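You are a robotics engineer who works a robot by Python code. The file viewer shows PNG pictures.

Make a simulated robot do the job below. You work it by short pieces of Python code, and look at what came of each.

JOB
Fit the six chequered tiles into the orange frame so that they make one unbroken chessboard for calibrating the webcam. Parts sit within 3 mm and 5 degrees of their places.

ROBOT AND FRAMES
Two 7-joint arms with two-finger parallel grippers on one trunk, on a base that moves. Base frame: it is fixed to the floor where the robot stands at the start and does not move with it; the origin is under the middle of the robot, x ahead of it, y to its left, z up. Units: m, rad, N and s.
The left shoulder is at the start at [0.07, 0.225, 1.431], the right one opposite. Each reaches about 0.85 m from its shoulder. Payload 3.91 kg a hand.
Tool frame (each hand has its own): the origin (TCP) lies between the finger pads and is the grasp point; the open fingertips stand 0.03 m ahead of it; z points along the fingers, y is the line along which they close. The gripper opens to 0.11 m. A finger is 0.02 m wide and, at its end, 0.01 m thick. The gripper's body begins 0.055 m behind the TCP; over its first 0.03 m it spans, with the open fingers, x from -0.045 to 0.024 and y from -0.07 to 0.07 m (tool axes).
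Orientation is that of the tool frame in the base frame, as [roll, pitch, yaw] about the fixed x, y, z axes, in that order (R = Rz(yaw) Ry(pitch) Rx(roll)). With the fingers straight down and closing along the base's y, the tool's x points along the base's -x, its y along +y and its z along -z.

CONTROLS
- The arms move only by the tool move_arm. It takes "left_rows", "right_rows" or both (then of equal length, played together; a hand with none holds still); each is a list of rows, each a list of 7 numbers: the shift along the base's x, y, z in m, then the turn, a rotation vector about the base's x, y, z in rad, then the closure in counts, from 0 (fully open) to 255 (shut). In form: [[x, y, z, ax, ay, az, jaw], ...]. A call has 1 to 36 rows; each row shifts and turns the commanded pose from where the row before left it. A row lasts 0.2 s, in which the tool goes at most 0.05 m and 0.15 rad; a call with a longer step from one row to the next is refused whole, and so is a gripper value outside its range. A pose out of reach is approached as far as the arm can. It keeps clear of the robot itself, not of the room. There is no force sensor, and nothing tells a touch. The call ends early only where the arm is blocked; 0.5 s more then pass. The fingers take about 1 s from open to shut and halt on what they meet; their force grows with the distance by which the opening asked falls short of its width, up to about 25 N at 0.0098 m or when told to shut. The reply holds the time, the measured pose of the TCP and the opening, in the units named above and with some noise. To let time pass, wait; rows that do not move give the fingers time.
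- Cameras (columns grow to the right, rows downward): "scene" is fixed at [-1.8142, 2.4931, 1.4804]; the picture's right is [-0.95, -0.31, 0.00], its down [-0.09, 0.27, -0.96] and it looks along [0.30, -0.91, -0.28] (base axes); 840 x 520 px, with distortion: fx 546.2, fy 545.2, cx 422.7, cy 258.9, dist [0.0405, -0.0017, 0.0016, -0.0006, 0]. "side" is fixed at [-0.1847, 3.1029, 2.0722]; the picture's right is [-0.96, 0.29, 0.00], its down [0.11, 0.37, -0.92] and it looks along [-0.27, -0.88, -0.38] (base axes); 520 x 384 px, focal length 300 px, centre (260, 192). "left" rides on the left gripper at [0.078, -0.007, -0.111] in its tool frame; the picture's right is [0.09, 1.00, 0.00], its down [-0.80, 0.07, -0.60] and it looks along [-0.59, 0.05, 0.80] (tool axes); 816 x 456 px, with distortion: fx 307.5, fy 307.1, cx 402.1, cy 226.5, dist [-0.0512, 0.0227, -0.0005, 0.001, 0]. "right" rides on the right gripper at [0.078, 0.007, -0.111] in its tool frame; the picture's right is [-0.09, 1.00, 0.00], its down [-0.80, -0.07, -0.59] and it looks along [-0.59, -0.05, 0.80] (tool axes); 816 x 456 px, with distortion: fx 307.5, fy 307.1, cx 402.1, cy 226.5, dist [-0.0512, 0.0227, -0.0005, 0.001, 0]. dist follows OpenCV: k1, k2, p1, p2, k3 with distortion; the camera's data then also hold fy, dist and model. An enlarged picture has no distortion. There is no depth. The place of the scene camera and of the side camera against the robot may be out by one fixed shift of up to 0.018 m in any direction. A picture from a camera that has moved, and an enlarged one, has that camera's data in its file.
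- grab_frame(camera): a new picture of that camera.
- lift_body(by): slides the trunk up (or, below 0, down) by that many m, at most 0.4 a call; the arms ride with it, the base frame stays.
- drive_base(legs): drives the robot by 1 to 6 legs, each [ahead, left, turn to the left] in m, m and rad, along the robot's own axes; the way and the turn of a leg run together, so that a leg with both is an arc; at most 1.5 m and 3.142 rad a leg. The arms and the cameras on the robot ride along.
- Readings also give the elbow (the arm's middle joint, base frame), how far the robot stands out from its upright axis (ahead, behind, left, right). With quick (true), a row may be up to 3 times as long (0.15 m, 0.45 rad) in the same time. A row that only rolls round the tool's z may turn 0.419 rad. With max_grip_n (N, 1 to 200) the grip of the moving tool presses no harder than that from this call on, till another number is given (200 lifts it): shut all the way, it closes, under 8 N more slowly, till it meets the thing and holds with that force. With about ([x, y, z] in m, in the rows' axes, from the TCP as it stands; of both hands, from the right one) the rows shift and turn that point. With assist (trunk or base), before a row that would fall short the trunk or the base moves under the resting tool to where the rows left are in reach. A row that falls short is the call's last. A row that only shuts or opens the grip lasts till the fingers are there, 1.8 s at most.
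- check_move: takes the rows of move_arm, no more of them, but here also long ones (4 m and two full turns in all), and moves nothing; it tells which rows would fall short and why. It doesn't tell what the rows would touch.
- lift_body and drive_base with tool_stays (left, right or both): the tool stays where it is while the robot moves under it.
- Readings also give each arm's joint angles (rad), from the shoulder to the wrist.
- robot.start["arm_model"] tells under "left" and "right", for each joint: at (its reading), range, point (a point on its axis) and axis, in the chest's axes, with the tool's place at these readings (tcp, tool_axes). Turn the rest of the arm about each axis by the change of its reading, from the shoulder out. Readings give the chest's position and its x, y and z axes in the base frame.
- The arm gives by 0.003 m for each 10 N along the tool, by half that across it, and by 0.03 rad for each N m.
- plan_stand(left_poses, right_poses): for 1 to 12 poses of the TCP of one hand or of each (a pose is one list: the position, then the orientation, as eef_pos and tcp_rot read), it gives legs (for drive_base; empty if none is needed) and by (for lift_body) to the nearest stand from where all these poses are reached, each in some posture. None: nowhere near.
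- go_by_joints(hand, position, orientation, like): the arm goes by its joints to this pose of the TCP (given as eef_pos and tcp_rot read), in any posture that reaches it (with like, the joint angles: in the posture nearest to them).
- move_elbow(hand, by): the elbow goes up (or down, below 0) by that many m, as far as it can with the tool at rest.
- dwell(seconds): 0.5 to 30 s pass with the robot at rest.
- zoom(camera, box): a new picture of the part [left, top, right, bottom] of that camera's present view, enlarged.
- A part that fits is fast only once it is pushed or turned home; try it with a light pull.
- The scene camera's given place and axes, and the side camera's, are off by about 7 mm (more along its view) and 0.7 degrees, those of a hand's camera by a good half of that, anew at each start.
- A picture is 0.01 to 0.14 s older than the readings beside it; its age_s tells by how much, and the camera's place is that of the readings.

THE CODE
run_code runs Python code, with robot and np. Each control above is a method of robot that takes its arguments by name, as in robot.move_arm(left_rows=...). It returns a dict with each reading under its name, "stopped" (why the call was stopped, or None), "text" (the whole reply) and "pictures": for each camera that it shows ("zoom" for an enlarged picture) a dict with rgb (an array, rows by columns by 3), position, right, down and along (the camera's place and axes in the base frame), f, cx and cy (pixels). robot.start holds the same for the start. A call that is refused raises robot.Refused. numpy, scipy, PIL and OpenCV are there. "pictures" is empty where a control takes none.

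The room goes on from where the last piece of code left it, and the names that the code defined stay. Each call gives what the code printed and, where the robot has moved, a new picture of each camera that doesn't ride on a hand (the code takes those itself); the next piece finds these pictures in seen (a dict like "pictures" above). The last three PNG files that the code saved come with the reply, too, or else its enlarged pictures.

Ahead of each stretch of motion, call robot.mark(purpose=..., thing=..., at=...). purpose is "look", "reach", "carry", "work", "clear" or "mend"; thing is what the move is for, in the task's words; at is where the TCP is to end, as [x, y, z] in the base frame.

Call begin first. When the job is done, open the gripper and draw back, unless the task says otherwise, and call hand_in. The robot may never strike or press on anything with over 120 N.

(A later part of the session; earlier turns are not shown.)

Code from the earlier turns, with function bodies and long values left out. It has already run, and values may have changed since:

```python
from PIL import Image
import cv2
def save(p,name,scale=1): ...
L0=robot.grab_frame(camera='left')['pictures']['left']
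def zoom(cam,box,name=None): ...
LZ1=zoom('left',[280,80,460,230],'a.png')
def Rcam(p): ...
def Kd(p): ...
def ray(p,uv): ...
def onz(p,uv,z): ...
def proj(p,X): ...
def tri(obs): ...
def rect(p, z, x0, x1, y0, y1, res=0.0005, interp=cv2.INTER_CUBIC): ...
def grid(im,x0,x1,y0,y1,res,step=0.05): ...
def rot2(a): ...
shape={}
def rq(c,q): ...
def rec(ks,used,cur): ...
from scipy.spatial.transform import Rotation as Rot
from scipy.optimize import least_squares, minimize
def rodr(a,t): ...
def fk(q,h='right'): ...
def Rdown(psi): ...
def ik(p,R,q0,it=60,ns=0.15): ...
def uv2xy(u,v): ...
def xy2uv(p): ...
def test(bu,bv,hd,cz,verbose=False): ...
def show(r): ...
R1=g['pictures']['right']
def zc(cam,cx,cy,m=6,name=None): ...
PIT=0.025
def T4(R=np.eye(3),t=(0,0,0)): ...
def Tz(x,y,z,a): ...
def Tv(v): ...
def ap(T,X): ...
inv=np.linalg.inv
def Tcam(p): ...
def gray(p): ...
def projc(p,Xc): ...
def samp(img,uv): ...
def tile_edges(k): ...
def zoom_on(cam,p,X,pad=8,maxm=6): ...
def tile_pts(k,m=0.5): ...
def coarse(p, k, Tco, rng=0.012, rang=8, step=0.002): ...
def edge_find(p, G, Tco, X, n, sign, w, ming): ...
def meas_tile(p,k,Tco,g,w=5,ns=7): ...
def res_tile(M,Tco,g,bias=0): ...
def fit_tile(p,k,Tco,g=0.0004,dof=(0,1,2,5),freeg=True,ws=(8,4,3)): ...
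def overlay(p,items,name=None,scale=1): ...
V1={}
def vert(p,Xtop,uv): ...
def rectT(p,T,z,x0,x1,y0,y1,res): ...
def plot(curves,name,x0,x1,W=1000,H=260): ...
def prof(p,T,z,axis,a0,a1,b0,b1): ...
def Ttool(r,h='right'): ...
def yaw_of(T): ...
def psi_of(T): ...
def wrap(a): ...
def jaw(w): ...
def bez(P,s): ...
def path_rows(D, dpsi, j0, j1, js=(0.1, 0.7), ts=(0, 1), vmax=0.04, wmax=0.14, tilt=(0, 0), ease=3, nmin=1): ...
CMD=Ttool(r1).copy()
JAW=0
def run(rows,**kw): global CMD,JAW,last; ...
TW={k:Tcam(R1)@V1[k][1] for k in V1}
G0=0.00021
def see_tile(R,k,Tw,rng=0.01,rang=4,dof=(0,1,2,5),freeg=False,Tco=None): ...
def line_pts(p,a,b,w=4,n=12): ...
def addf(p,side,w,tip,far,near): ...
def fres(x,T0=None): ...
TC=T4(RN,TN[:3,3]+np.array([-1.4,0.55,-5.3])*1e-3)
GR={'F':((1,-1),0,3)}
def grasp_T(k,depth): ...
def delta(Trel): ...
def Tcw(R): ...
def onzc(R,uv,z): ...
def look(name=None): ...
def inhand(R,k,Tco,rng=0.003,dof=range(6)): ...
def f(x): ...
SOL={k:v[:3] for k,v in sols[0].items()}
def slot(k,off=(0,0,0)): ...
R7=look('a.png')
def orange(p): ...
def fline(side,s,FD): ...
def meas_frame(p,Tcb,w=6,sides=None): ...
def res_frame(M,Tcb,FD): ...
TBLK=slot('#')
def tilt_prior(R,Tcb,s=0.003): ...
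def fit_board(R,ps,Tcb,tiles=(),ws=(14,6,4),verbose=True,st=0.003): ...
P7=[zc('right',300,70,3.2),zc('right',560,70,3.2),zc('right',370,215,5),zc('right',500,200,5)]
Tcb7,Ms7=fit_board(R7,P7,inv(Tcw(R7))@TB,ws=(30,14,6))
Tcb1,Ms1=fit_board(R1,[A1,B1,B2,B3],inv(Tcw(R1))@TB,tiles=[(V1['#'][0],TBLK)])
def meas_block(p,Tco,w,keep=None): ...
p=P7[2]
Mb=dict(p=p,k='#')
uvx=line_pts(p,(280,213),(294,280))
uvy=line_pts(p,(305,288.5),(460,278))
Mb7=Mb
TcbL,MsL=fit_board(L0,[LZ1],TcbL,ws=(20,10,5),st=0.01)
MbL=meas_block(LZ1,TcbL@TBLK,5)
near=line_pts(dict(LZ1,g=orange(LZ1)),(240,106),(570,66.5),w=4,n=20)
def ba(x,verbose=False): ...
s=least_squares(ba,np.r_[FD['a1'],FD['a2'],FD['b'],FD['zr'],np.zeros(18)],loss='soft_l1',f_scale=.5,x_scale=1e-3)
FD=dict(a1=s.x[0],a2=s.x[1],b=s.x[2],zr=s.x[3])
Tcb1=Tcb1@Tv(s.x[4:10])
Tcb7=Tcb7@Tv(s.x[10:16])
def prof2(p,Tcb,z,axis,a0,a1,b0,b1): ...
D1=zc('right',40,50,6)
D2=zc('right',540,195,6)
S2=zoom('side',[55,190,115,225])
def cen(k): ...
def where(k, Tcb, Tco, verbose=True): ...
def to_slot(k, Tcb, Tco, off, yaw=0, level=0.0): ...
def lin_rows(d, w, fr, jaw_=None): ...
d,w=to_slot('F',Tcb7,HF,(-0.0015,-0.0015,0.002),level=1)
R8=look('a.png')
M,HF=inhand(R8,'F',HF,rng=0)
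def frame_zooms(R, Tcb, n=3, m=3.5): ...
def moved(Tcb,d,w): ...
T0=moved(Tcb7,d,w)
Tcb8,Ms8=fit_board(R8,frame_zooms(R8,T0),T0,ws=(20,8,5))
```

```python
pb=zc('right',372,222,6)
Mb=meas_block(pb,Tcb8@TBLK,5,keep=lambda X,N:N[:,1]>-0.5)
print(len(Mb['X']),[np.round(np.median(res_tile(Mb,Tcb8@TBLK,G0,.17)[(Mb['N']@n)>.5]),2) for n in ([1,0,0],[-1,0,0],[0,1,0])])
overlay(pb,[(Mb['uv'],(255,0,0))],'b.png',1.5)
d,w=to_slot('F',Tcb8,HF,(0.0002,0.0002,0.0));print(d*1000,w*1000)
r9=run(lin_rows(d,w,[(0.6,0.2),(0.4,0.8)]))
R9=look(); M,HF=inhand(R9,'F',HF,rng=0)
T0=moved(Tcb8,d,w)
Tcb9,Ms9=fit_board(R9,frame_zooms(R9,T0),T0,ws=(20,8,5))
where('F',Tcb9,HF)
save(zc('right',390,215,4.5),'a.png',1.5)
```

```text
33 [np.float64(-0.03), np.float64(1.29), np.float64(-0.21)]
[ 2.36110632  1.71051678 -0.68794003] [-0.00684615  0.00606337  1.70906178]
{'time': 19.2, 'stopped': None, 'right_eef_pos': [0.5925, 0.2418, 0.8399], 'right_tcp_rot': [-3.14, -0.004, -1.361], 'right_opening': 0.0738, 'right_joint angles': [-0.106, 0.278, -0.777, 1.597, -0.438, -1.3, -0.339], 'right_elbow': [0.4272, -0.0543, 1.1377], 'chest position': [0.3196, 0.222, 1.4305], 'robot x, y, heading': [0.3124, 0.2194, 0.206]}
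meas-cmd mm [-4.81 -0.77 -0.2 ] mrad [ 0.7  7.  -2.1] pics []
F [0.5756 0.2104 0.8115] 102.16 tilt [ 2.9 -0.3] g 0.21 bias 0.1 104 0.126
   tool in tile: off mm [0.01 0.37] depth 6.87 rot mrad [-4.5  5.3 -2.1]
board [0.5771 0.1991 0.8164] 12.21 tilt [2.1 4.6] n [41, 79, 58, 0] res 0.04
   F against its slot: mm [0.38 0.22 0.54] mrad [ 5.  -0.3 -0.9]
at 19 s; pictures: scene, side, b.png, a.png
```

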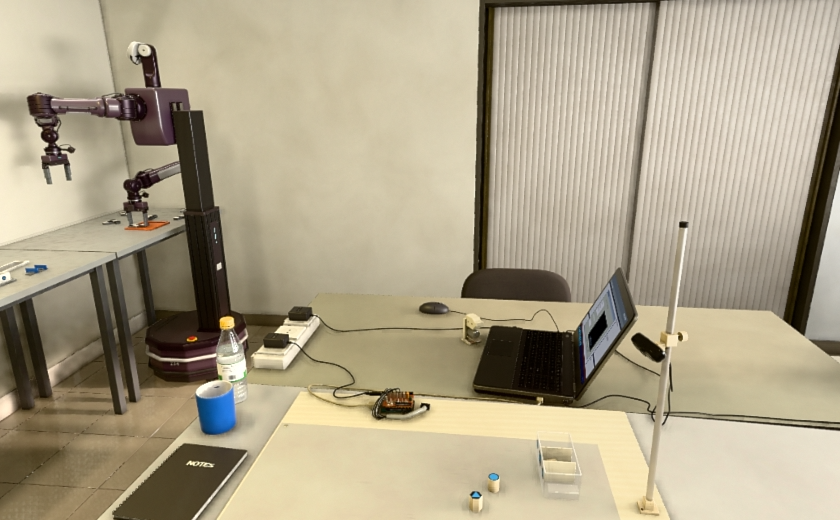

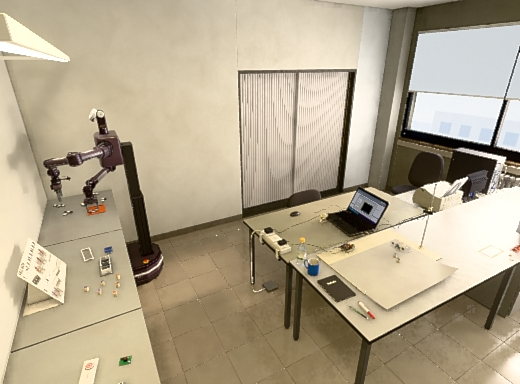

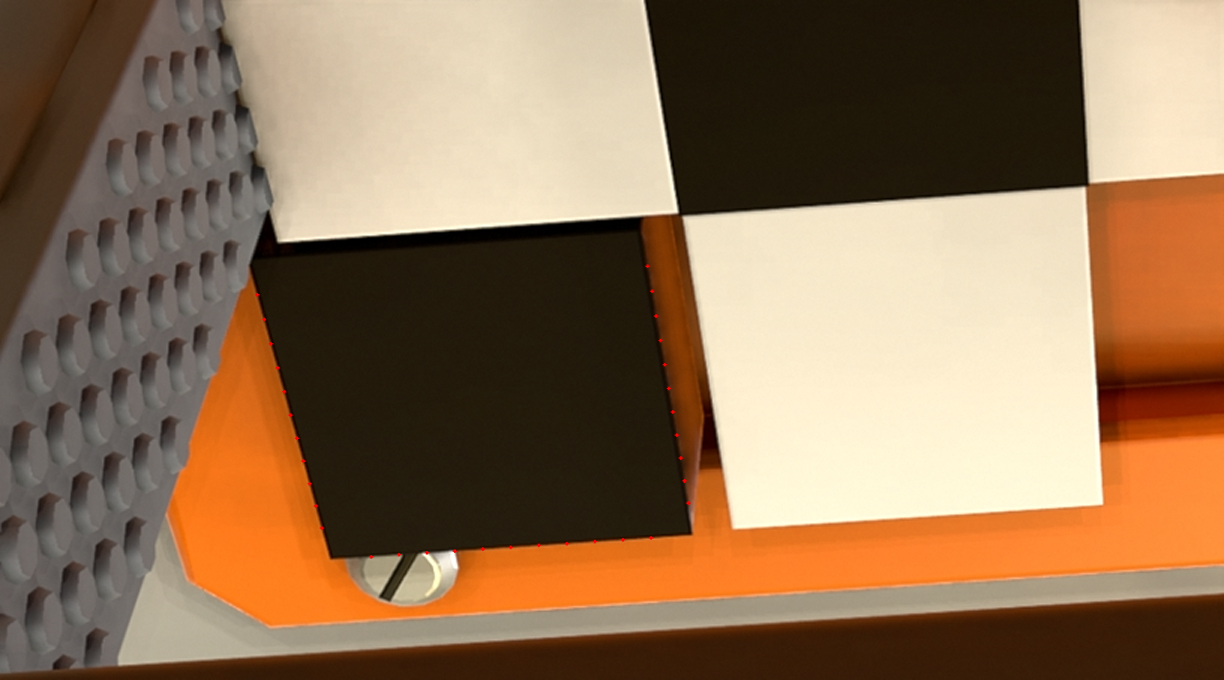

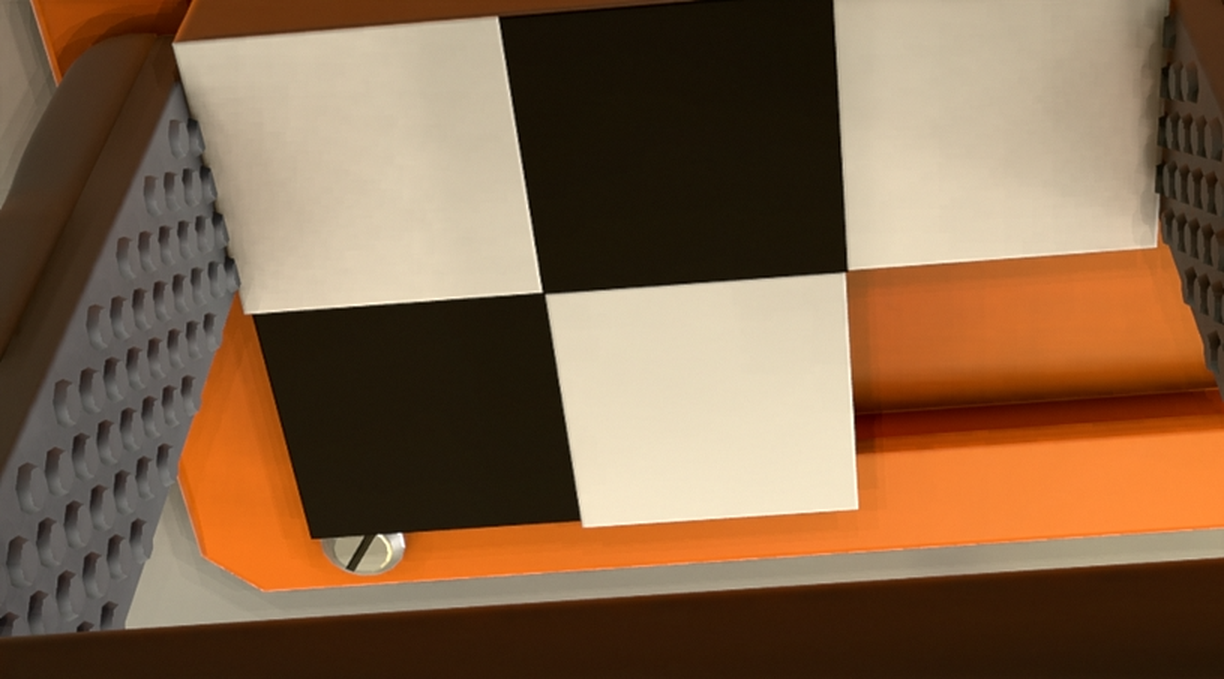

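```python
robot.mark(purpose='clear',thing='F-shaped chequered tile',at=[0.592,0.241,0.87])
r10=run([[0,0,0,0,0,0,round(jaw(0.084))]])
R10=look(); M,TF=see_tile(R10,'F',None,Tco=HF,rng=0,dof=range(6))
Tcb10,Ms=fit_board(R10,frame_zooms(R10,Tcb9),Tcb9,ws=(12,6,4))
dF,wF=where('F',Tcb10,TF)
TB=Tz(0.5767,0.1988,0.8170,np.radians(12.12))
OFF=np.array([0.0045,0.001,0.0003])
GR['W']=((1-0.08,-0.5),0,2)
TW['W']=Tcw(R1)@V1['W'][1]; TW['W'][2,3]=0.813
def travel(Tgoal,j1,dp=None,h=0.055,ts=(0.15,0.92),js=(0.3,0.8),check=True):
    d=Tgoal[:3,3]+OFF-CMD[:3,3]
    if dp is None: dp=wrap(psi_of(Tgoal)-psi_of(CMD))
    z=np.array([0,0,1.])
    rows=path_rows([[0,0,0],z*h*1.2,z*h*1.2,d*[.15,.15,0]+z*h,d*[1,1,0]+z*(h+0.01),d],dp,JAW,j1,ts=ts,js=js,ease=2)
    P=np.cumsum(np.array(rows)[:,:3],0)
    t=robot.check_move(right_rows=rows)['text']; print(len(rows),round(np.degrees(dp),1),t,'first rows',np.round(P[:3]*1000).tolist(),'top',np.round(CMD[2,3]+P[:,2].max(),3))
    if check: assert 'fall short' not in t
    return rows
Tg=TW['W']@grasp_T('W',0.007-0.028)
rows=travel(Tg,jaw(0.064))
assert np.abs(dF[:2]).max()<0.0008
robot.mark(purpose='reach',thing='W-shaped chequered tile',at=[float(v) for v in Tg[:3,3]-[0,0,0.028]])
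r11=run(rows)
R11=look('a.png')
M,Tco=inhand(R11,'W',inv(TC)@inv(grasp_T('W',0.007-0.028)),rng=0.008)
```

```text
{'time': 20.4, 'stopped': None, 'right_eef_pos': [0.5924, 0.2422, 0.8398], 'right_tcp_rot': [-3.14, -0.004, -1.361], 'right_opening': 0.0837, 'right_joint angles': [-0.106, 0.276, -0.777, 1.595, -0.438, -1.3, -0.339], 'right_elbow': [0.4279, -0.0559, 1.1351], 'chest position': [0.3197, 0.2221, 1.4305], 'robot x, y, heading': [0.3124, 0.2195, 0.206]}
meas-cmd mm [-4.91 -0.37 -0.3 ] mrad [ 0.7  7.  -2.1] pics []
F [0.5756 0.2103 0.8113] 102.14 tilt [0.1 0.6] g 0.21 bias 0.1 112 0.108
board [0.5771 0.1991 0.8165] 12.21 tilt [2.  4.3] n [25, 84, 59, 0] res 0.05
   F against its slot: mm [0.35 0.2  0.34] mrad [ 3.3 -2.6 -1.3]
19 -126.0 every row is in reach first rows [[0.0, -0.0, 16.0], [1.0, -1.0, 39.0], [2.0, -3.0, 45.0]] top 0.899
{'time': 24.7, 'stopped': None, 'right_eef_pos': [0.7123, 0.0505, 0.8657], 'right_tcp_rot': [-3.136, -0.01, 2.724], 'right_opening': 0.0647, 'right_joint angles': [-0.286, -0.054, 0.066, 1.684, 0.188, -1.401, 0.361], 'right_elbow': [0.3627, 0.015, 1.1356], 'chest position': [0.3198, 0.2222, 1.43], 'robot x, y, heading': [0.3124, 0.2194, 0.206]}
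meas-cmd mm [-3.05  0.31  1.4 ] mrad [ 4.   2.5 -1.5] pics []
W [0.6932 0.0705 0.8085] -23.84 tilt [ 4.8 -2.2] g 0.21 bias 0.13 99 0.094
   tool in tile: off mm [1.03 1.62] depth -21.77 rot mrad [-4.1  5.7 -2.4]
at 25 s; pictures: scene, side, a.png
```

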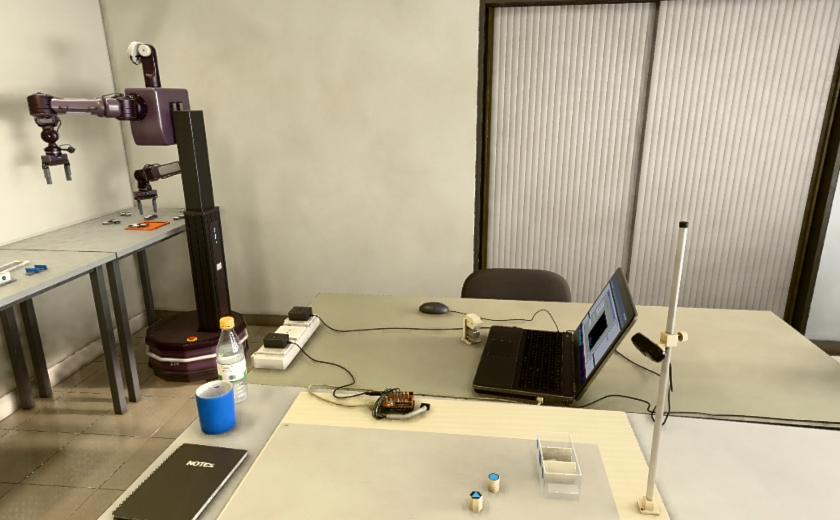

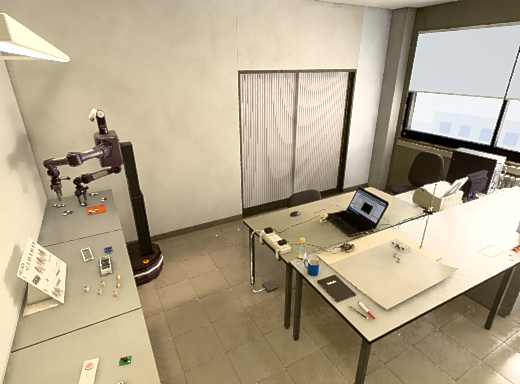

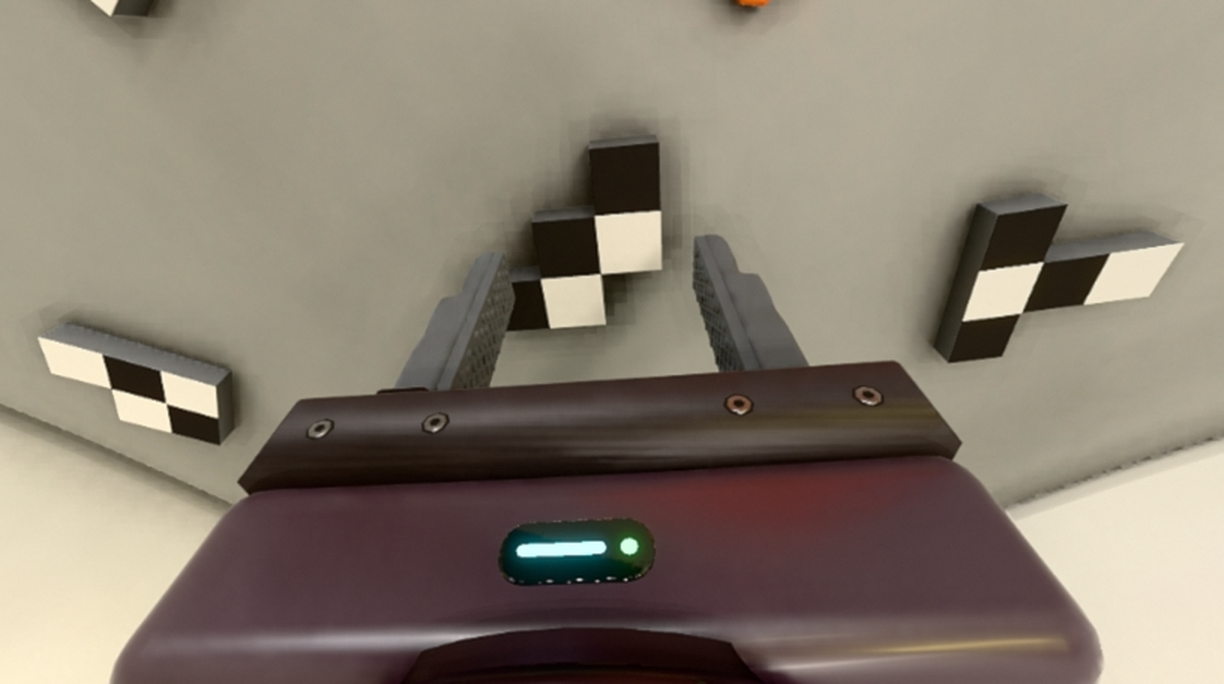

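```python
TW['T']=Tcam(R1)@V1['T'][1]
for k in 'PT':
    M_,T_=see_tile(R11,k,TW[k],rng=0.006,rang=2); TW[k]=Tcw(R11)@T_
def pick(k,Tco,depth,force=15):
    global last
    d,w=delta(TC@Tco@grasp_T(k,depth)); print(d*1000,w*1000)
    assert np.abs(d[:2]).max()<0.012 and np.abs(w).max()<0.1
    run(lin_rows(d,w,[(0.7,0.2),(0.3,0.4),(0,0.3),(0,0.1)]))
    R=look(); M,Tco=inhand(R,k,inv(TC)@inv(grasp_T(k,depth)),rng=0.004)
    d,w=delta(TC@Tco@grasp_T(k,depth))
    if len(M['X'])<50 or np.abs(d[:2]).max()>0.003 or abs(d[2])>0.0015:
        save(R,'a.png',1.5); print('NOT CLOSED',d*1000); return None
    run([[0,0,0,0,0,0,255]],max_grip_n=force)
    R=look('a.png'); M,Tco=inhand(R,k,Tco,rng=0.002)
    return Tco
HW=pick('W',Tco,0.007)
```

```text
P [ 0.6807 -0.1763  0.8071] 36.67 tilt [-0. -0.] g 0.21 bias 0.06 105 0.205
T [0.8279 0.2366 0.8091] -19.15 tilt [-0. -0.] g 0.21 bias 0.2 112 0.291
[ -1.65211258  -1.17228396 -28.75902385] [ 1.48752442 -6.83012261  2.3988632 ]
{'time': 25.7, 'stopped': None, 'right_eef_pos': [0.7102, 0.0496, 0.8362], 'right_tcp_rot': [3.141, -0.003, 2.725], 'right_opening': 0.0647, 'right_joint angles': [-0.272, -0.073, 0.093, 1.597, 0.171, -1.314, 0.351], 'right_elbow': [0.3642, 0.0239, 1.1366], 'chest position': [0.3197, 0.2223, 1.43], 'robot x, y, heading': [0.3124, 0.2194, 0.206]}
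meas-cmd mm [-3.5   0.58  0.66] mrad [ 5.4  0.4 -2.9] pics []
W [0.6925 0.0717 0.808 ] -23.75 tilt [ 2.8 -2.7] g 0.21 bias 0.14 90 0.069
   tool in tile: off mm [-0.54 -0.39] depth 5.74 rot mrad [-1.2 -0.7 -2.2]
{'time': 26.9, 'stopped': None, 'right_eef_pos': [0.7101, 0.0498, 0.8362], 'right_tcp_rot': [-3.137, -0.004, 2.723], 'right_opening': 0.0488, 'right_joint angles': [-0.271, -0.07, 0.087, 1.595, 0.175, -1.316, 0.353], 'right_elbow': [0.3686, 0.0217, 1.1342], 'chest position': [0.3195, 0.2223, 1.4301], 'robot x, y, heading': [0.3124, 0.2194, 0.206]}
meas-cmd mm [-3.6   0.78  0.66] mrad [ 1.   3.4 -4.9] pics []
W [0.6932 0.068  0.8076] -24.1 tilt [1.  0.3] g 0.21 bias 0.16 82 0.078
   tool in tile: off mm [-0.69  0.37] depth 5.56 rot mrad [-1.8  1.9  1. ]
at 27 s; pictures: scene, side, a.png
```

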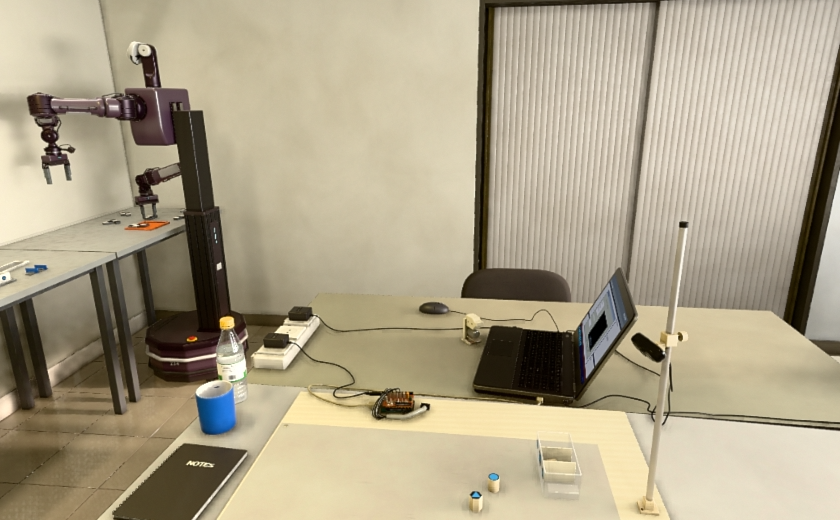

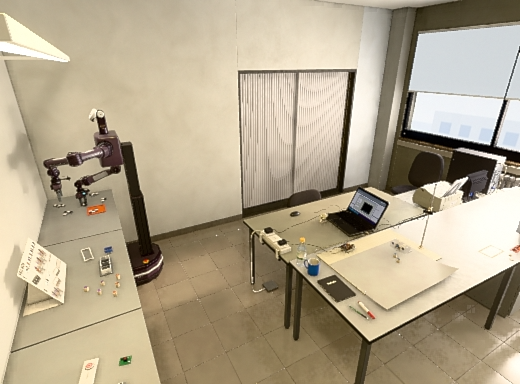

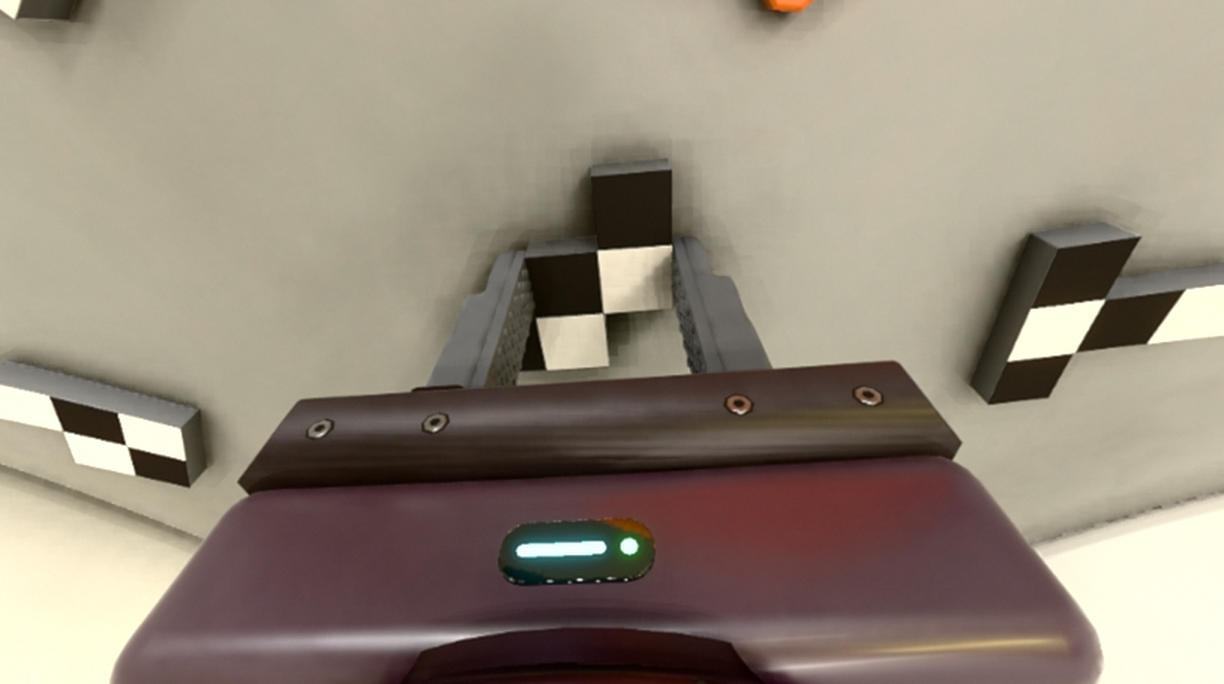

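```python
PL={'F':None}
def placed_T(k,d,w):
    c=cen(k); return slot(k,(d[0],d[1],0))@T4(t=c)@Tz(0,0,0,w[2])@T4(t=-c)
PL['F']=placed_T('F',dF,wF)
Tg=TB@slot('W',(0.001,-0.002,0.019))@inv(TC@HW)
rows=travel(Tg,255,h=0.05)
robot.mark(purpose='carry',thing='W-shaped chequered tile',at=[float(v) for v in Tg[:3,3]-[0,0,0.019]])
r12=run(rows)
R12=look('a.png'); M,HW=inhand(R12,'W',HW,rng=0)
T0=inv(Tcw(R12))@TB
Tcb,Ms=fit_board(R12,frame_zooms(R12,T0),T0,ws=(30,12,5))
where('W',Tcb,HW)
save(zc('right',400,190,2.4),'b.png',1.5)
```

```text
19 125.9 every row is in reach first rows [[-0.0, 0.0, 16.0], [-1.0, 1.0, 36.0], [-2.0, 2.0, 41.0]] top 0.889
{'time': 31.1, 'stopped': None, 'right_eef_pos': [0.5926, 0.1839, 0.86], 'right_tcp_rot': [3.141, -0.005, -1.359], 'right_opening': 0.0488, 'right_joint angles': [-0.281, 0.346, -0.576, 1.775, -0.497, -1.321, -0.44], 'right_elbow': [0.3855, -0.089, 1.151], 'chest position': [0.3195, 0.2223, 1.43], 'robot x, y, heading': [0.3124, 0.2194, 0.206]}
meas-cmd mm [-5.05 -1.85 -0.74] mrad [-5.4  3.7 -0.8] pics []
W [0.5874 0.1576 0.8312] 102.04 tilt [4.7 2.1] g 0.21 bias 0.28 77 0.104
   tool in tile: off mm [-0.62  0.38] depth 5.64 rot mrad [-5.   3.7  0.3]
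board [0.5782 0.1953 0.8163] 12.1 tilt [-0.3  4.5] n [42, 0, 72, 0] res 0.04
   W against its slot: mm [5.400e-01 2.000e-02 2.001e+01] mrad [ 3.5  4.4 -1.1]
at 31 s; pictures: scene, side, a.png, b.png
```

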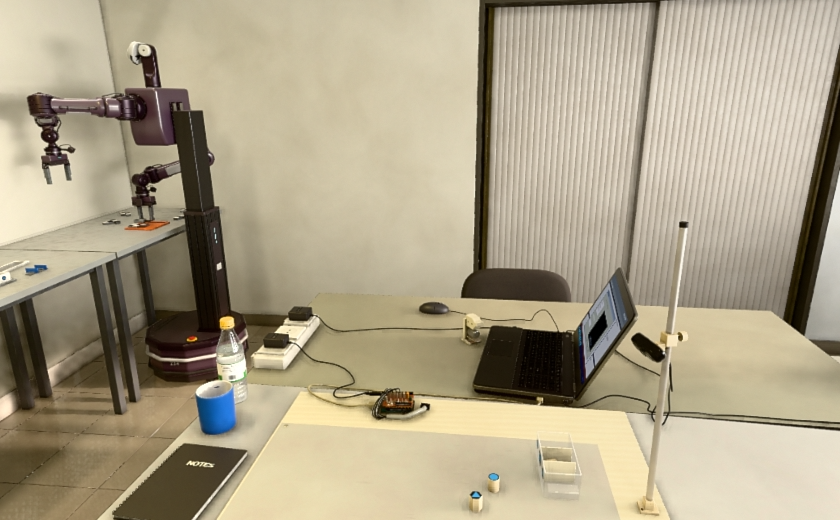

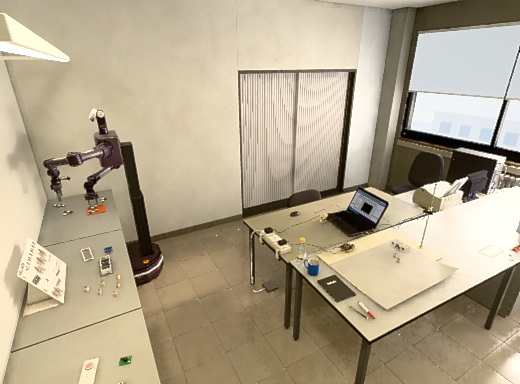

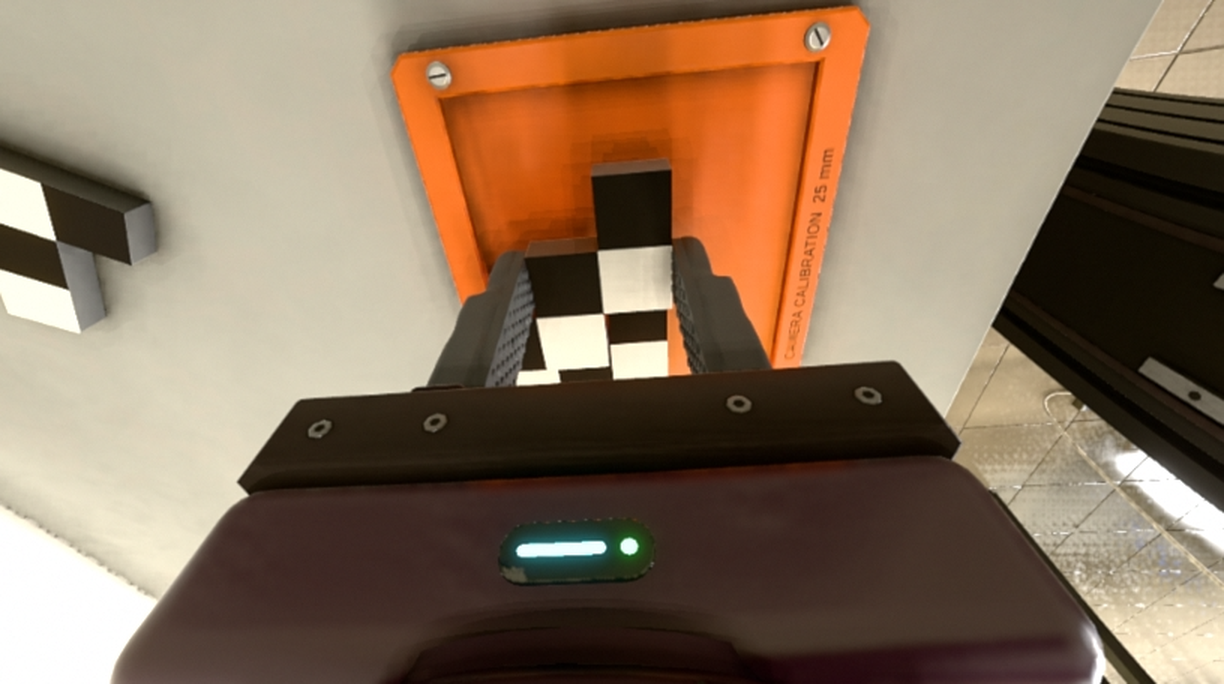

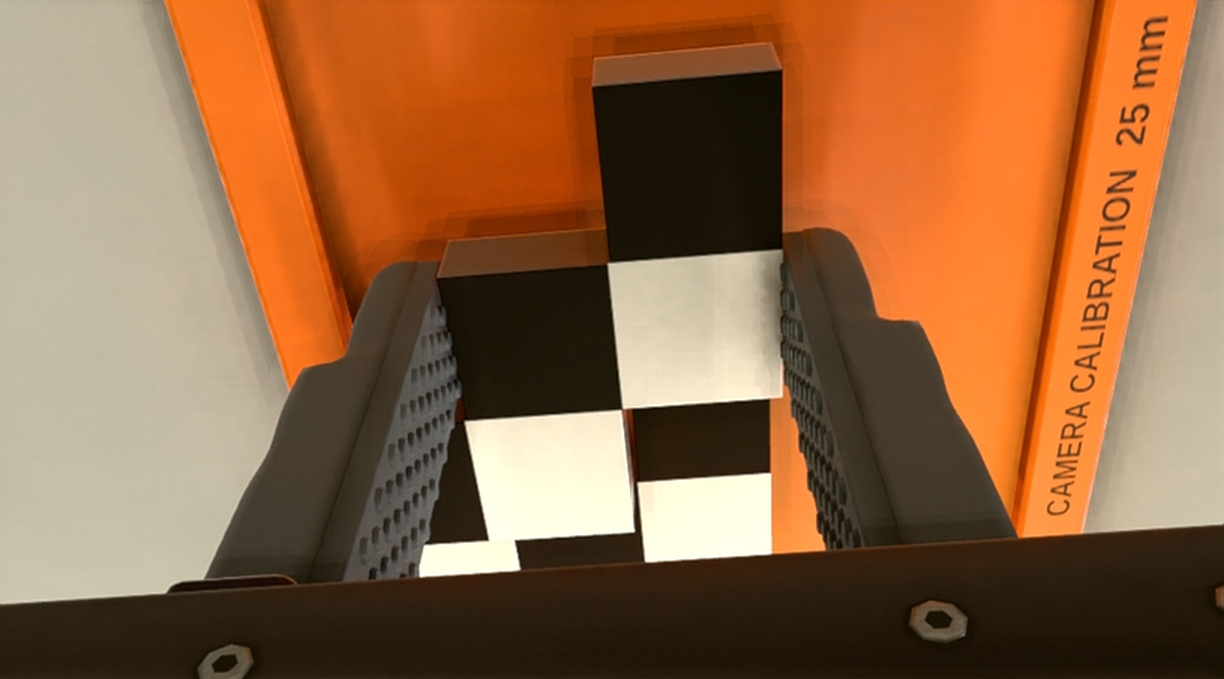

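```python
def fline(side,s,FD,cam=None):
    s=np.asarray(s,float); side=np.asarray(side); z=np.full(len(s),FD['zr'])
    if cam is not None:
        outside=np.array([cam[0]>FD['a1'],cam[1]>FD['b'],-cam[0]>FD['a2'],-cam[1]>FD['b']]); z=np.where(outside[side],-0.0172,z)
    x=np.select([side==0,side==2],[FD['a1'],-FD['a2']],s); y=np.select([side==1,side==3],[FD['b'],-FD['b']],s)
    return np.c_[x,y,z],np.array([[1,0,0],[0,1,0],[-1,0,0],[0,-1,0.]])[side]
def occl(p,held,opening,others=(),grow=5):
    m=np.zeros(p['rgb'].shape[:2],np.uint8)
    def box(T,lo,hi):
        X=np.array([[x,y,z] for x in(lo[0],hi[0]) for y in(lo[1],hi[1]) for z in(lo[2],hi[2])])
        Xc=ap(T,X); uv=np.clip(projc(dict(p,dist=None),Xc),-2e4,2e4)
        cv2.fillConvexPoly(m,cv2.convexHull(np.round(uv).astype(np.int32)),1)
    Ti=inv(TC)
    for s in(-1,1):
        for z0,z1,t in((0.005,0.0303,0.0105),(-0.056,0.008,0.015)):
            ys=sorted([s*(opening/2-0.0012),s*(opening/2+t)]); box(Ti,(-0.0105,ys[0],z0),(0.0105,ys[1],z1))
    box(Ti,(-0.03,-0.075,-0.07),(0.0215,0.075,-0.055))
    for k,T in ([held] if held else [])+list(others):
        for a,b,c in shape[k]: box(T,((a-.5)*PIT,(b-.5)*PIT,-0.014),((a+.5)*PIT,(b+.5)*PIT,0))
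    # the gripper's body, as seen
    K0,d0=Kd(R1); n=cv2.undistortPoints(np.array([[[158,322.]],[[199,264]],[[598,238]],[[643,295]],[[700,455]],[[100,455]]]),K0,d0).reshape(-1,2)
    cv2.fillConvexPoly(m,np.round(np.clip(projc(dict(p,dist=None),np.c_[n,np.ones(6)]),-2e4,2e4)).astype(np.int32),1)
    return cv2.dilate(m,np.ones((2*grow+1,2*grow+1),np.uint8))>0
def sub(M,ok): return {k:(v[ok] if isinstance(v,np.ndarray) else v) for k,v in M.items()}
def free(mask,uv):
    q=np.round(np.nan_to_num(uv,nan=-1)).astype(int); ins=(q[:,0]>=0)&(q[:,0]<mask.shape[1])&(q[:,1]>=0)&(q[:,1]<mask.shape[0])
    return ins&~mask[np.clip(q[:,1],0,mask.shape[0]-1),np.clip(q[:,0],0,mask.shape[1]-1)]
def meas_frame(p,Tcb,w=6):
    cam=inv(Tcb)[:3,3]; S=[];L=[]
    for sd in range(4):
        s=np.arange(-0.079,0.0791,0.002) if sd%2==0 else np.arange(-0.067,0.0671,0.002)
        S+=[sd]*len(s);L+=list(s)
    S=np.array(S);L=np.array(L); X,N=fline(S,L,FD,cam)
    uv,nn,gg=edge_find(p,orange(p),Tcb,X,N,-np.ones(len(X)),w,np.full(len(X),12))
    ok=np.isfinite(uv[:,0]); u=np.nan_to_num(uv); O=orange(p); G=gray(p)
    ins=samp(O,u-7*nn); out=samp(O,u+7*nn); go=samp(G,u+7*nn)
    ok&=(ins>100)&(out<0.35*ins)&(go>45)
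    if 'mask' in p: ok&=free(p['mask'],uv)
    if 'mask2' in p: ok&=free(p['mask2'],uv)
    return dict(p=p,S=S[ok],L=L[ok],uv=uv[ok],nn=nn[ok],cam=cam)
def res_frame(M,Tcb,FD):
    if len(M['S'])==0: return np.zeros(0)
    X,N=fline(M['S'],M['L'],FD,M.get('cam')); u=projc(M['p'],ap(Tcb,X))
    return ((M['uv']-u)*M['nn']).sum(1)
def meas_placed(p,k,Tco,w,occupied,ns=7):
    X=[];N=[];O=[];C=[]; S=slot(k)
    for m,n,o,c in tile_edges(k):
        if o:
            q=ap(S,m+n*PIT/2)[0]; cell=(int(round(q[0]/PIT+2)),int(round(q[1]/PIT+2.5)))
            if cell in occupied and c==1: continue
        t=np.cross(n,[0,0,1.])
        for s in np.linspace(-0.38,0.38,ns)*PIT: X.append(m+s*t);N.append(n);O.append(o);C.append(c)
    X,N,O,C=map(np.array,(X,N,O,C)); G=gray(p)
    uv,nn,gg=edge_find(p,G,Tco,X-G0*N*O[:,None],N,2*C-1,w,np.where(C==1,3,10))
    ok=np.isfinite(uv[:,0])&free(p['mask'],uv)
    ins=samp(G,np.nan_to_num(uv)-6*nn); ok&=np.where(C==0,ins>110,ins<55)
    return dict(p=p,k=k,X=X[ok],N=N[ok],O=O[ok],C=C[ok],uv=uv[ok],nn=nn[ok])
def cells_of(k): q,i,j=SOL[k]; return {(rq((a,b),q)[0]+i,rq((a,b),q)[1]+j) for a,b,c in shape[k]}
PL['#']=slot('#')
def see_board(R,Tcb,held=None,ws=(24,10,5,4),sp=0.00015,name=None,update=False,opening=None):
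    op=last['right_opening'] if opening is None else opening
    ps=frame_zooms(R,Tcb); mR=occl(R,held,op,grow=0)
    pts=np.concatenate([projc(R,ap(Tcb@PL[k],tile_pts(k,0.45))) for k in PL]); pts=pts[free(mR,pts)]
    m=3.2;w_=816/m/2-8;h_=456/m/2-6
    while len(pts)>1 and len(ps)<12:
        C=np.array([[x,y] for x in np.arange(w_+8,816-w_-7,10) for y in np.arange(h_+6,260,8)])
        cnt=((abs(pts[None,:,0]-C[:,None,0])<w_)&(abs(pts[None,:,1]-C[:,None,1])<h_)); b=cnt.sum(1).argmax()
        if cnt[b].sum()<2: break
        ps.append(zc('right',*C[b],m)); pts=pts[~cnt[b]]
    ks=[k for k in PL if k!='#']; occ=set().union(*[cells_of(k) for k in PL]); P=dict(PL); e=np.zeros((len(ks),3))
    def Pk(k,e): 
        if k=='#': return PL[k]
        v=e[ks.index(k)]; c=cen(k); return PL[k]@T4(t=c)@Tz(v[0],v[1],0,v[2])@T4(t=-c)
    for it,w in enumerate(ws):
        for p in ps: p['mask']=occl(p,held,op); p['mask2']=occl(p,None,op,[(k,Tcb@PL[k]) for k in PL])
        Mf=[meas_frame(p,Tcb,w) for p in ps]
        Mt=[meas_placed(p,k,Tcb@Pk(k,e),min(w,12),occ) for p in ps for k in PL]; Mt=[M for M in Mt if len(M['X'])]
        def f(x):
            T=Tcb@Tv(x[:6]); E=x[6:].reshape(-1,3)
            return np.concatenate([0.6*res_frame(M,T,FD) for M in Mf]+[res_tile(M,T@Pk(M['k'],E),G0,0.15) for M in Mt]+[3*tilt_prior(R,T),x[:3]/0.05,(E/[sp,sp,sp/0.04]).ravel()])
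        s=least_squares(f,np.r_[np.zeros(6),e.ravel()],loss='soft_l1',f_scale=0.5,x_scale=1e-3); Tcb=Tcb@Tv(s.x[:6]); e=s.x[6:].reshape(-1,3)
    Tw=Tcw(R)@Tcb
    print('board',np.round(Tw[:3,3],4),np.degrees(yaw_of(Tw)).round(2),'tilt',np.round(Tw[:2,2]*1000,1),'n',[int(sum((M['S']==i).sum() for M in Mf)) for i in range(4)],{k:sum(len(M['X']) for M in Mt if M['k']==k) for k in PL},'res',np.median(np.abs(s.fun)).round(2))
    for k in ks:
        if any(M['k']==k for M in Mt): where(k,np.eye(4),Pk(k,e))
    if update:
        for k,T in [(k,Pk(k,e)) for k in ks]: PL[k]=T
    if name:
        its=[]
        for M in Mf+Mt:
            if len(M['uv']): 
                q=M['p']; n=np.c_[(M['uv']-[q['cx'],q['cy']])/q['f'],np.ones(len(M['uv']))]; its.append((projc(R,n),(0,0,255) if 'S' in M else (0,255,0)))
        overlay(R,its,name,1.5)
    global DBG; DBG=(Mf,Mt,s)
    return Tcb
Tcb=see_board(R12,Tcb,held=('W',HW),name='a.png')
where('W',Tcb,HW)
```

```text
board [0.5785 0.1938 0.8163] 12.1 tilt [-0.3  3.9] n [79, 0, 71, 0] {'F': 17, '#': 0} res 0.04
   F against its slot: mm [0.35 0.2  0.  ] mrad [ 0.   0.  -0.9]
   W against its slot: mm [ 0.55  1.6  20.  ] mrad [ 2.8  4.5 -1.1]
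at 31 s; pictures: a.png
```

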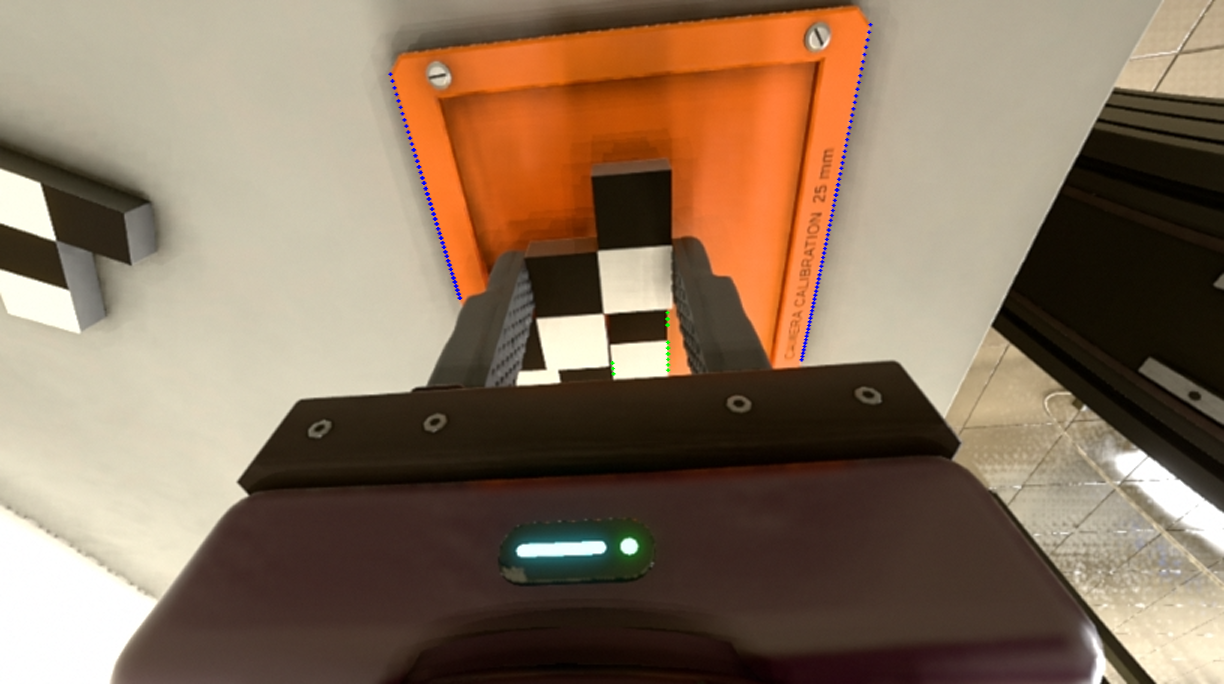

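```python
import inspect
def see_board(R,Tcb,held=None,ws=(24,10,5,4),sp=0.00015,name=None,update=False,opening=None):
    op=last['right_opening'] if opening is None else opening; Tinit=Tcb.copy()
    ps=frame_zooms(R,Tcb); mR=occl(R,held,op,grow=0)
    pts=np.concatenate([projc(R,ap(Tcb@PL[k],tile_pts(k,0.45))) for k in PL]); pts=pts[free(mR,pts)]
    m=3.2;w_=816/m/2-8;h_=456/m/2-6
    while len(pts)>1 and len(ps)<12:
        C=np.array([[x,y] for x in np.arange(w_+8,816-w_-7,10) for y in np.arange(h_+6,260,8)])
        cnt=((abs(pts[None,:,0]-C[:,None,0])<w_)&(abs(pts[None,:,1]-C[:,None,1])<h_)); b=cnt.sum(1).argmax()
        if cnt[b].sum()<2: break
        ps.append(zc('right',*C[b],m)); pts=pts[~cnt[b]]
    ks=[k for k in PL if k!='#']; occ=set().union(*[cells_of(k) for k in PL]); e=np.zeros((len(ks),3))
    def Pk(k,e): 
        if k=='#': return PL[k]
        v=e[ks.index(k)]; c=cen(k); return PL[k]@T4(t=c)@Tz(v[0],v[1],0,v[2])@T4(t=-c)
    for it,w in enumerate(ws):
        for p in ps: p['mask']=occl(p,held,op); p['mask2']=occl(p,None,op,[(k,Tcb@PL[k]) for k in PL])
        Mf=[meas_frame(p,Tcb,w) for p in ps]
        Mt=[meas_placed(p,k,Tcb@Pk(k,e),min(w,12),occ) for p in ps for k in PL]; Mt=[M for M in Mt if len(M['X'])]
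        def f(x):
            T=Tcb@Tv(x[:6]); E=x[6:].reshape(-1,3)
            return np.concatenate([0.6*res_frame(M,T,FD) for M in Mf]+[res_tile(M,T@Pk(M['k'],E),G0,0.15) for M in Mt]+[3*tilt_prior(R,T),(inv(Tinit)@T)[:3,3]/0.004,(E/[sp,sp,sp/0.04]).ravel()])
        s=least_squares(f,np.r_[np.zeros(6),e.ravel()],loss='soft_l1',f_scale=0.5,x_scale=1e-3); Tcb=Tcb@Tv(s.x[:6]); e=s.x[6:].reshape(-1,3)
    Tw=Tcw(R)@Tcb
    print('board',np.round(Tw[:3,3],4),np.degrees(yaw_of(Tw)).round(2),'tilt',np.round(Tw[:2,2]*1000,1),'n',[int(sum((M['S']==i).sum() for M in Mf)) for i in range(4)],{k:sum(len(M['X']) for M in Mt if M['k']==k) for k in PL},'res',np.median(np.abs(s.fun)).round(2),'sd mm',np.round(np.sqrt(np.diag(inv(s.jac.T@s.jac)))[:3]*1000,2))
    for k in ks:
        if any(M['k']==k for M in Mt): where(k,np.eye(4),Pk(k,e))
    if update:
        for k,T in [(k,Pk(k,e)) for k in ks]: PL[k]=T
    if name:
        its=[]
        for M in Mf+Mt:
            if len(M['uv']): 
                q=M['p']; n=np.c_[(M['uv']-[q['cx'],q['cy']])/q['f'],np.ones(len(M['uv']))]; its.append((projc(R,n),(0,0,255) if 'S' in M else (0,255,0)))
        overlay(R,its,name,1.5)
    global DBG; DBG=(Mf,Mt,s)
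    return Tcb
Tcb=see_board(R12,inv(Tcw(R12))@TB,held=('W',HW),name='a.png')
where('W',Tcb,HW)
```

```text
board [0.5773 0.1995 0.8163] 12.09 tilt [-0.3  3.7] n [71, 0, 68, 0] {'F': 31, '#': 0} res 0.03 sd mm [0.11 0.2  0.09]
   F against its slot: mm [0.36 0.2  0.  ] mrad [ 0.   0.  -0.8]
   W against its slot: mm [ 0.55 -4.29 19.99] mrad [ 2.6  4.6 -1. ]
at 31 s; pictures: a.png
```

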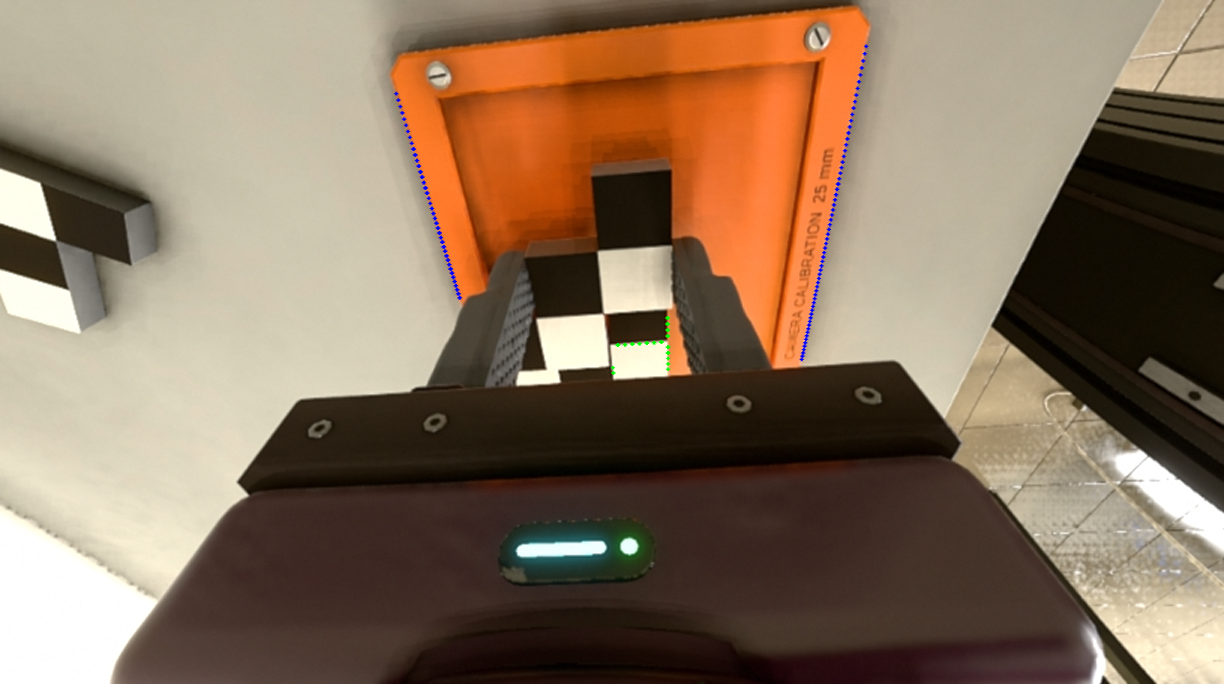

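```python
Mf,Mt,s=DBG
X,N=fline(np.full(30,3),np.linspace(-.067,.067,30),FD,inv(Tcb)[:3,3]); print(inv(Tcb)[:3,3])
for M in Mf:
    p=M['p'];u=projc(p,ap(Tcb,X)); ins=(u[:,0]>0)&(u[:,0]<816)&(u[:,1]>0)&(u[:,1]<453); print(ins.sum(),p['f'],p['cx'],p['cy'],len(M['S']))
    if ins.sum()>5: pp=p;uu=u
im=overlay(pp,[(uu,(0,0,255))]); im[pp['mask']|pp['mask2']]//=2; Image.fromarray(im).save('a.png')
print(np.round(samp(orange(pp),uu+[0,7])),np.round(samp(orange(pp),uu-[0,7])),np.round(samp(gray(pp),uu-[0,7])))
```

```text
[ 0.00512415 -0.09593898  0.16073778]
23 1024.3 531.3 776.1 18
0 1035.5 1015.6 314.3 21
21 1026.2 153.3 776.7 25
0 1052.3 217.9 370.7 43
0 955.3 647.1 415.8 32
[168. 157. 172. 172. 162. 157. 154. 158. 154. 153. 152. 147. 139. 134.
 137. 138. 140. 146. 145. 153. 153. 148. 144. 145. 145. 145. 144. 144.
 145. 145.] [ 46.  44.  41.  36.  39.  42.  42.  38.  37.  43.  45.  42.  38.  40.
  41.  42.  43.  40.  39.  35.  38.  89. 129. 140. 152. 150. 144. 145.
 145. 145.] [28. 30. 26. 27. 24. 28. 26. 29. 24. 29. 27. 27. 27. 26. 25. 27. 26. 25.
 25. 26. 32. 62. 66. 70. 76. 81. 90. 90. 91. 90.]
at 31 s; pictures: a.png
```

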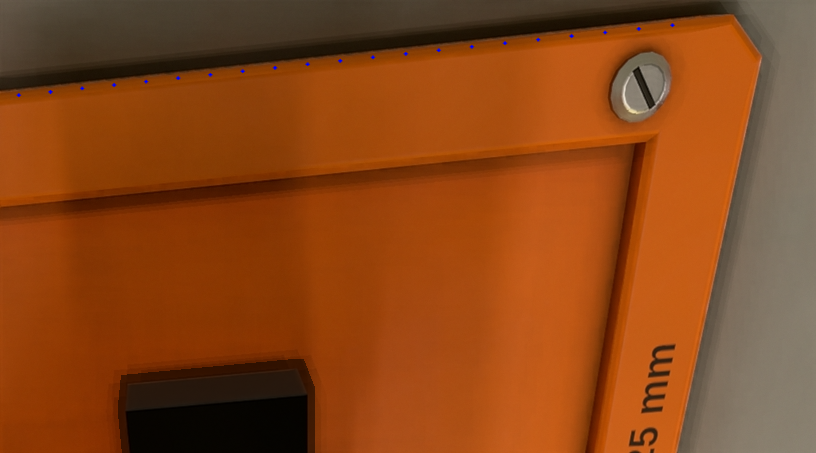

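```python
def meas_frame(p,Tcb,w=6):
    cam=inv(Tcb)[:3,3]; S=[];L=[]
    for sd in range(4):
        s=np.arange(-0.079,0.0791,0.002) if sd%2==0 else np.arange(-0.067,0.0671,0.002)
        S+=[sd]*len(s);L+=list(s)
    S=np.array(S);L=np.array(L); X,N=fline(S,L,FD,cam)
    uv,nn,gg=edge_find(p,orange(p),Tcb,X,N,-np.ones(len(X)),w,np.full(len(X),10))
    ok=np.isfinite(uv[:,0]); u=np.nan_to_num(uv); O=orange(p)
    ins=samp(O,u-7*nn); out=samp(O,u+7*nn)
    ok&=(ins>90)&(out<0.4*ins)
    if 'mask' in p: ok&=free(p['mask'],uv)
    if 'mask2' in p: ok&=free(p['mask2'],uv)
    return dict(p=p,S=S[ok],L=L[ok],uv=uv[ok],nn=nn[ok],cam=cam)
TC0=TC.copy()
TC=T4(t=(0,0,.03))@T4(Rot.from_euler('y',-0.003).as_matrix())@T4(t=(0,0,-.03))@TC0
def tilt_prior(R,Tcb,s=0.003): return (Tcw(R)@Tcb)[:2,2]/s*0.3
print(TC[:3,3])
Tcb=see_board(R12,inv(Tcw(R12))@TB,held=('W',HW),name='a.png')
where('W',Tcb,HW)
Mf,Mt,s=DBG
for sd in (0,2,3): print(sd,np.round(np.concatenate([res_frame(M,Tcb,FD)[M['S']==sd] for M in Mf])[::6],2))
for M in Mt: print(np.round(res_tile(M,Tcb@PL['F'],G0,.15),2))
```

```text
[ 0.07703855  0.00755    -0.11606954]
board [0.5774 0.199  0.8164] 12.08 tilt [0.  0.4] n [71, 0, 68, 99] {'F': 31, '#': 0} res 0.06 sd mm [0.11 0.03 0.08]
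   F against its slot: mm [0.36 0.71 0.  ] mrad [ 0.   0.  -1.3]
   W against its slot: mm [ 0.57 -3.73 19.96] mrad [ 2.4  4.9 -0.7]
0 [ 0.35  0.2   0.03 -0.22 -0.08 -0.03 -0.06  0.01 -0.07 -0.22 -0.18 -0.06]
2 [-0.07  0.03 -0.04  0.02 -0.19  0.12 -0.09 -0.07  0.04  0.02 -0.01 -0.02]
3 [-0.16 -0.14  0.73 -0.12 -0.13  0.19  0.01  0.   -0.17 -0.33 -0.44 -0.21
  0.73  0.04 -0.    0.31 -0.02]
[-0.18 -0.24 -0.17 -0.26  0.25  0.25  0.22  0.15  0.15 -2.18 -2.18 -2.24
 -2.2  -2.22 -2.19 -2.08  0.28  0.38]
[-0.12 -0.2  -0.09 -0.17  0.1   0.03 -1.92 -1.96 -1.96 -1.92 -1.96 -1.98
 -1.96]
at 31 s; pictures: a.png
```

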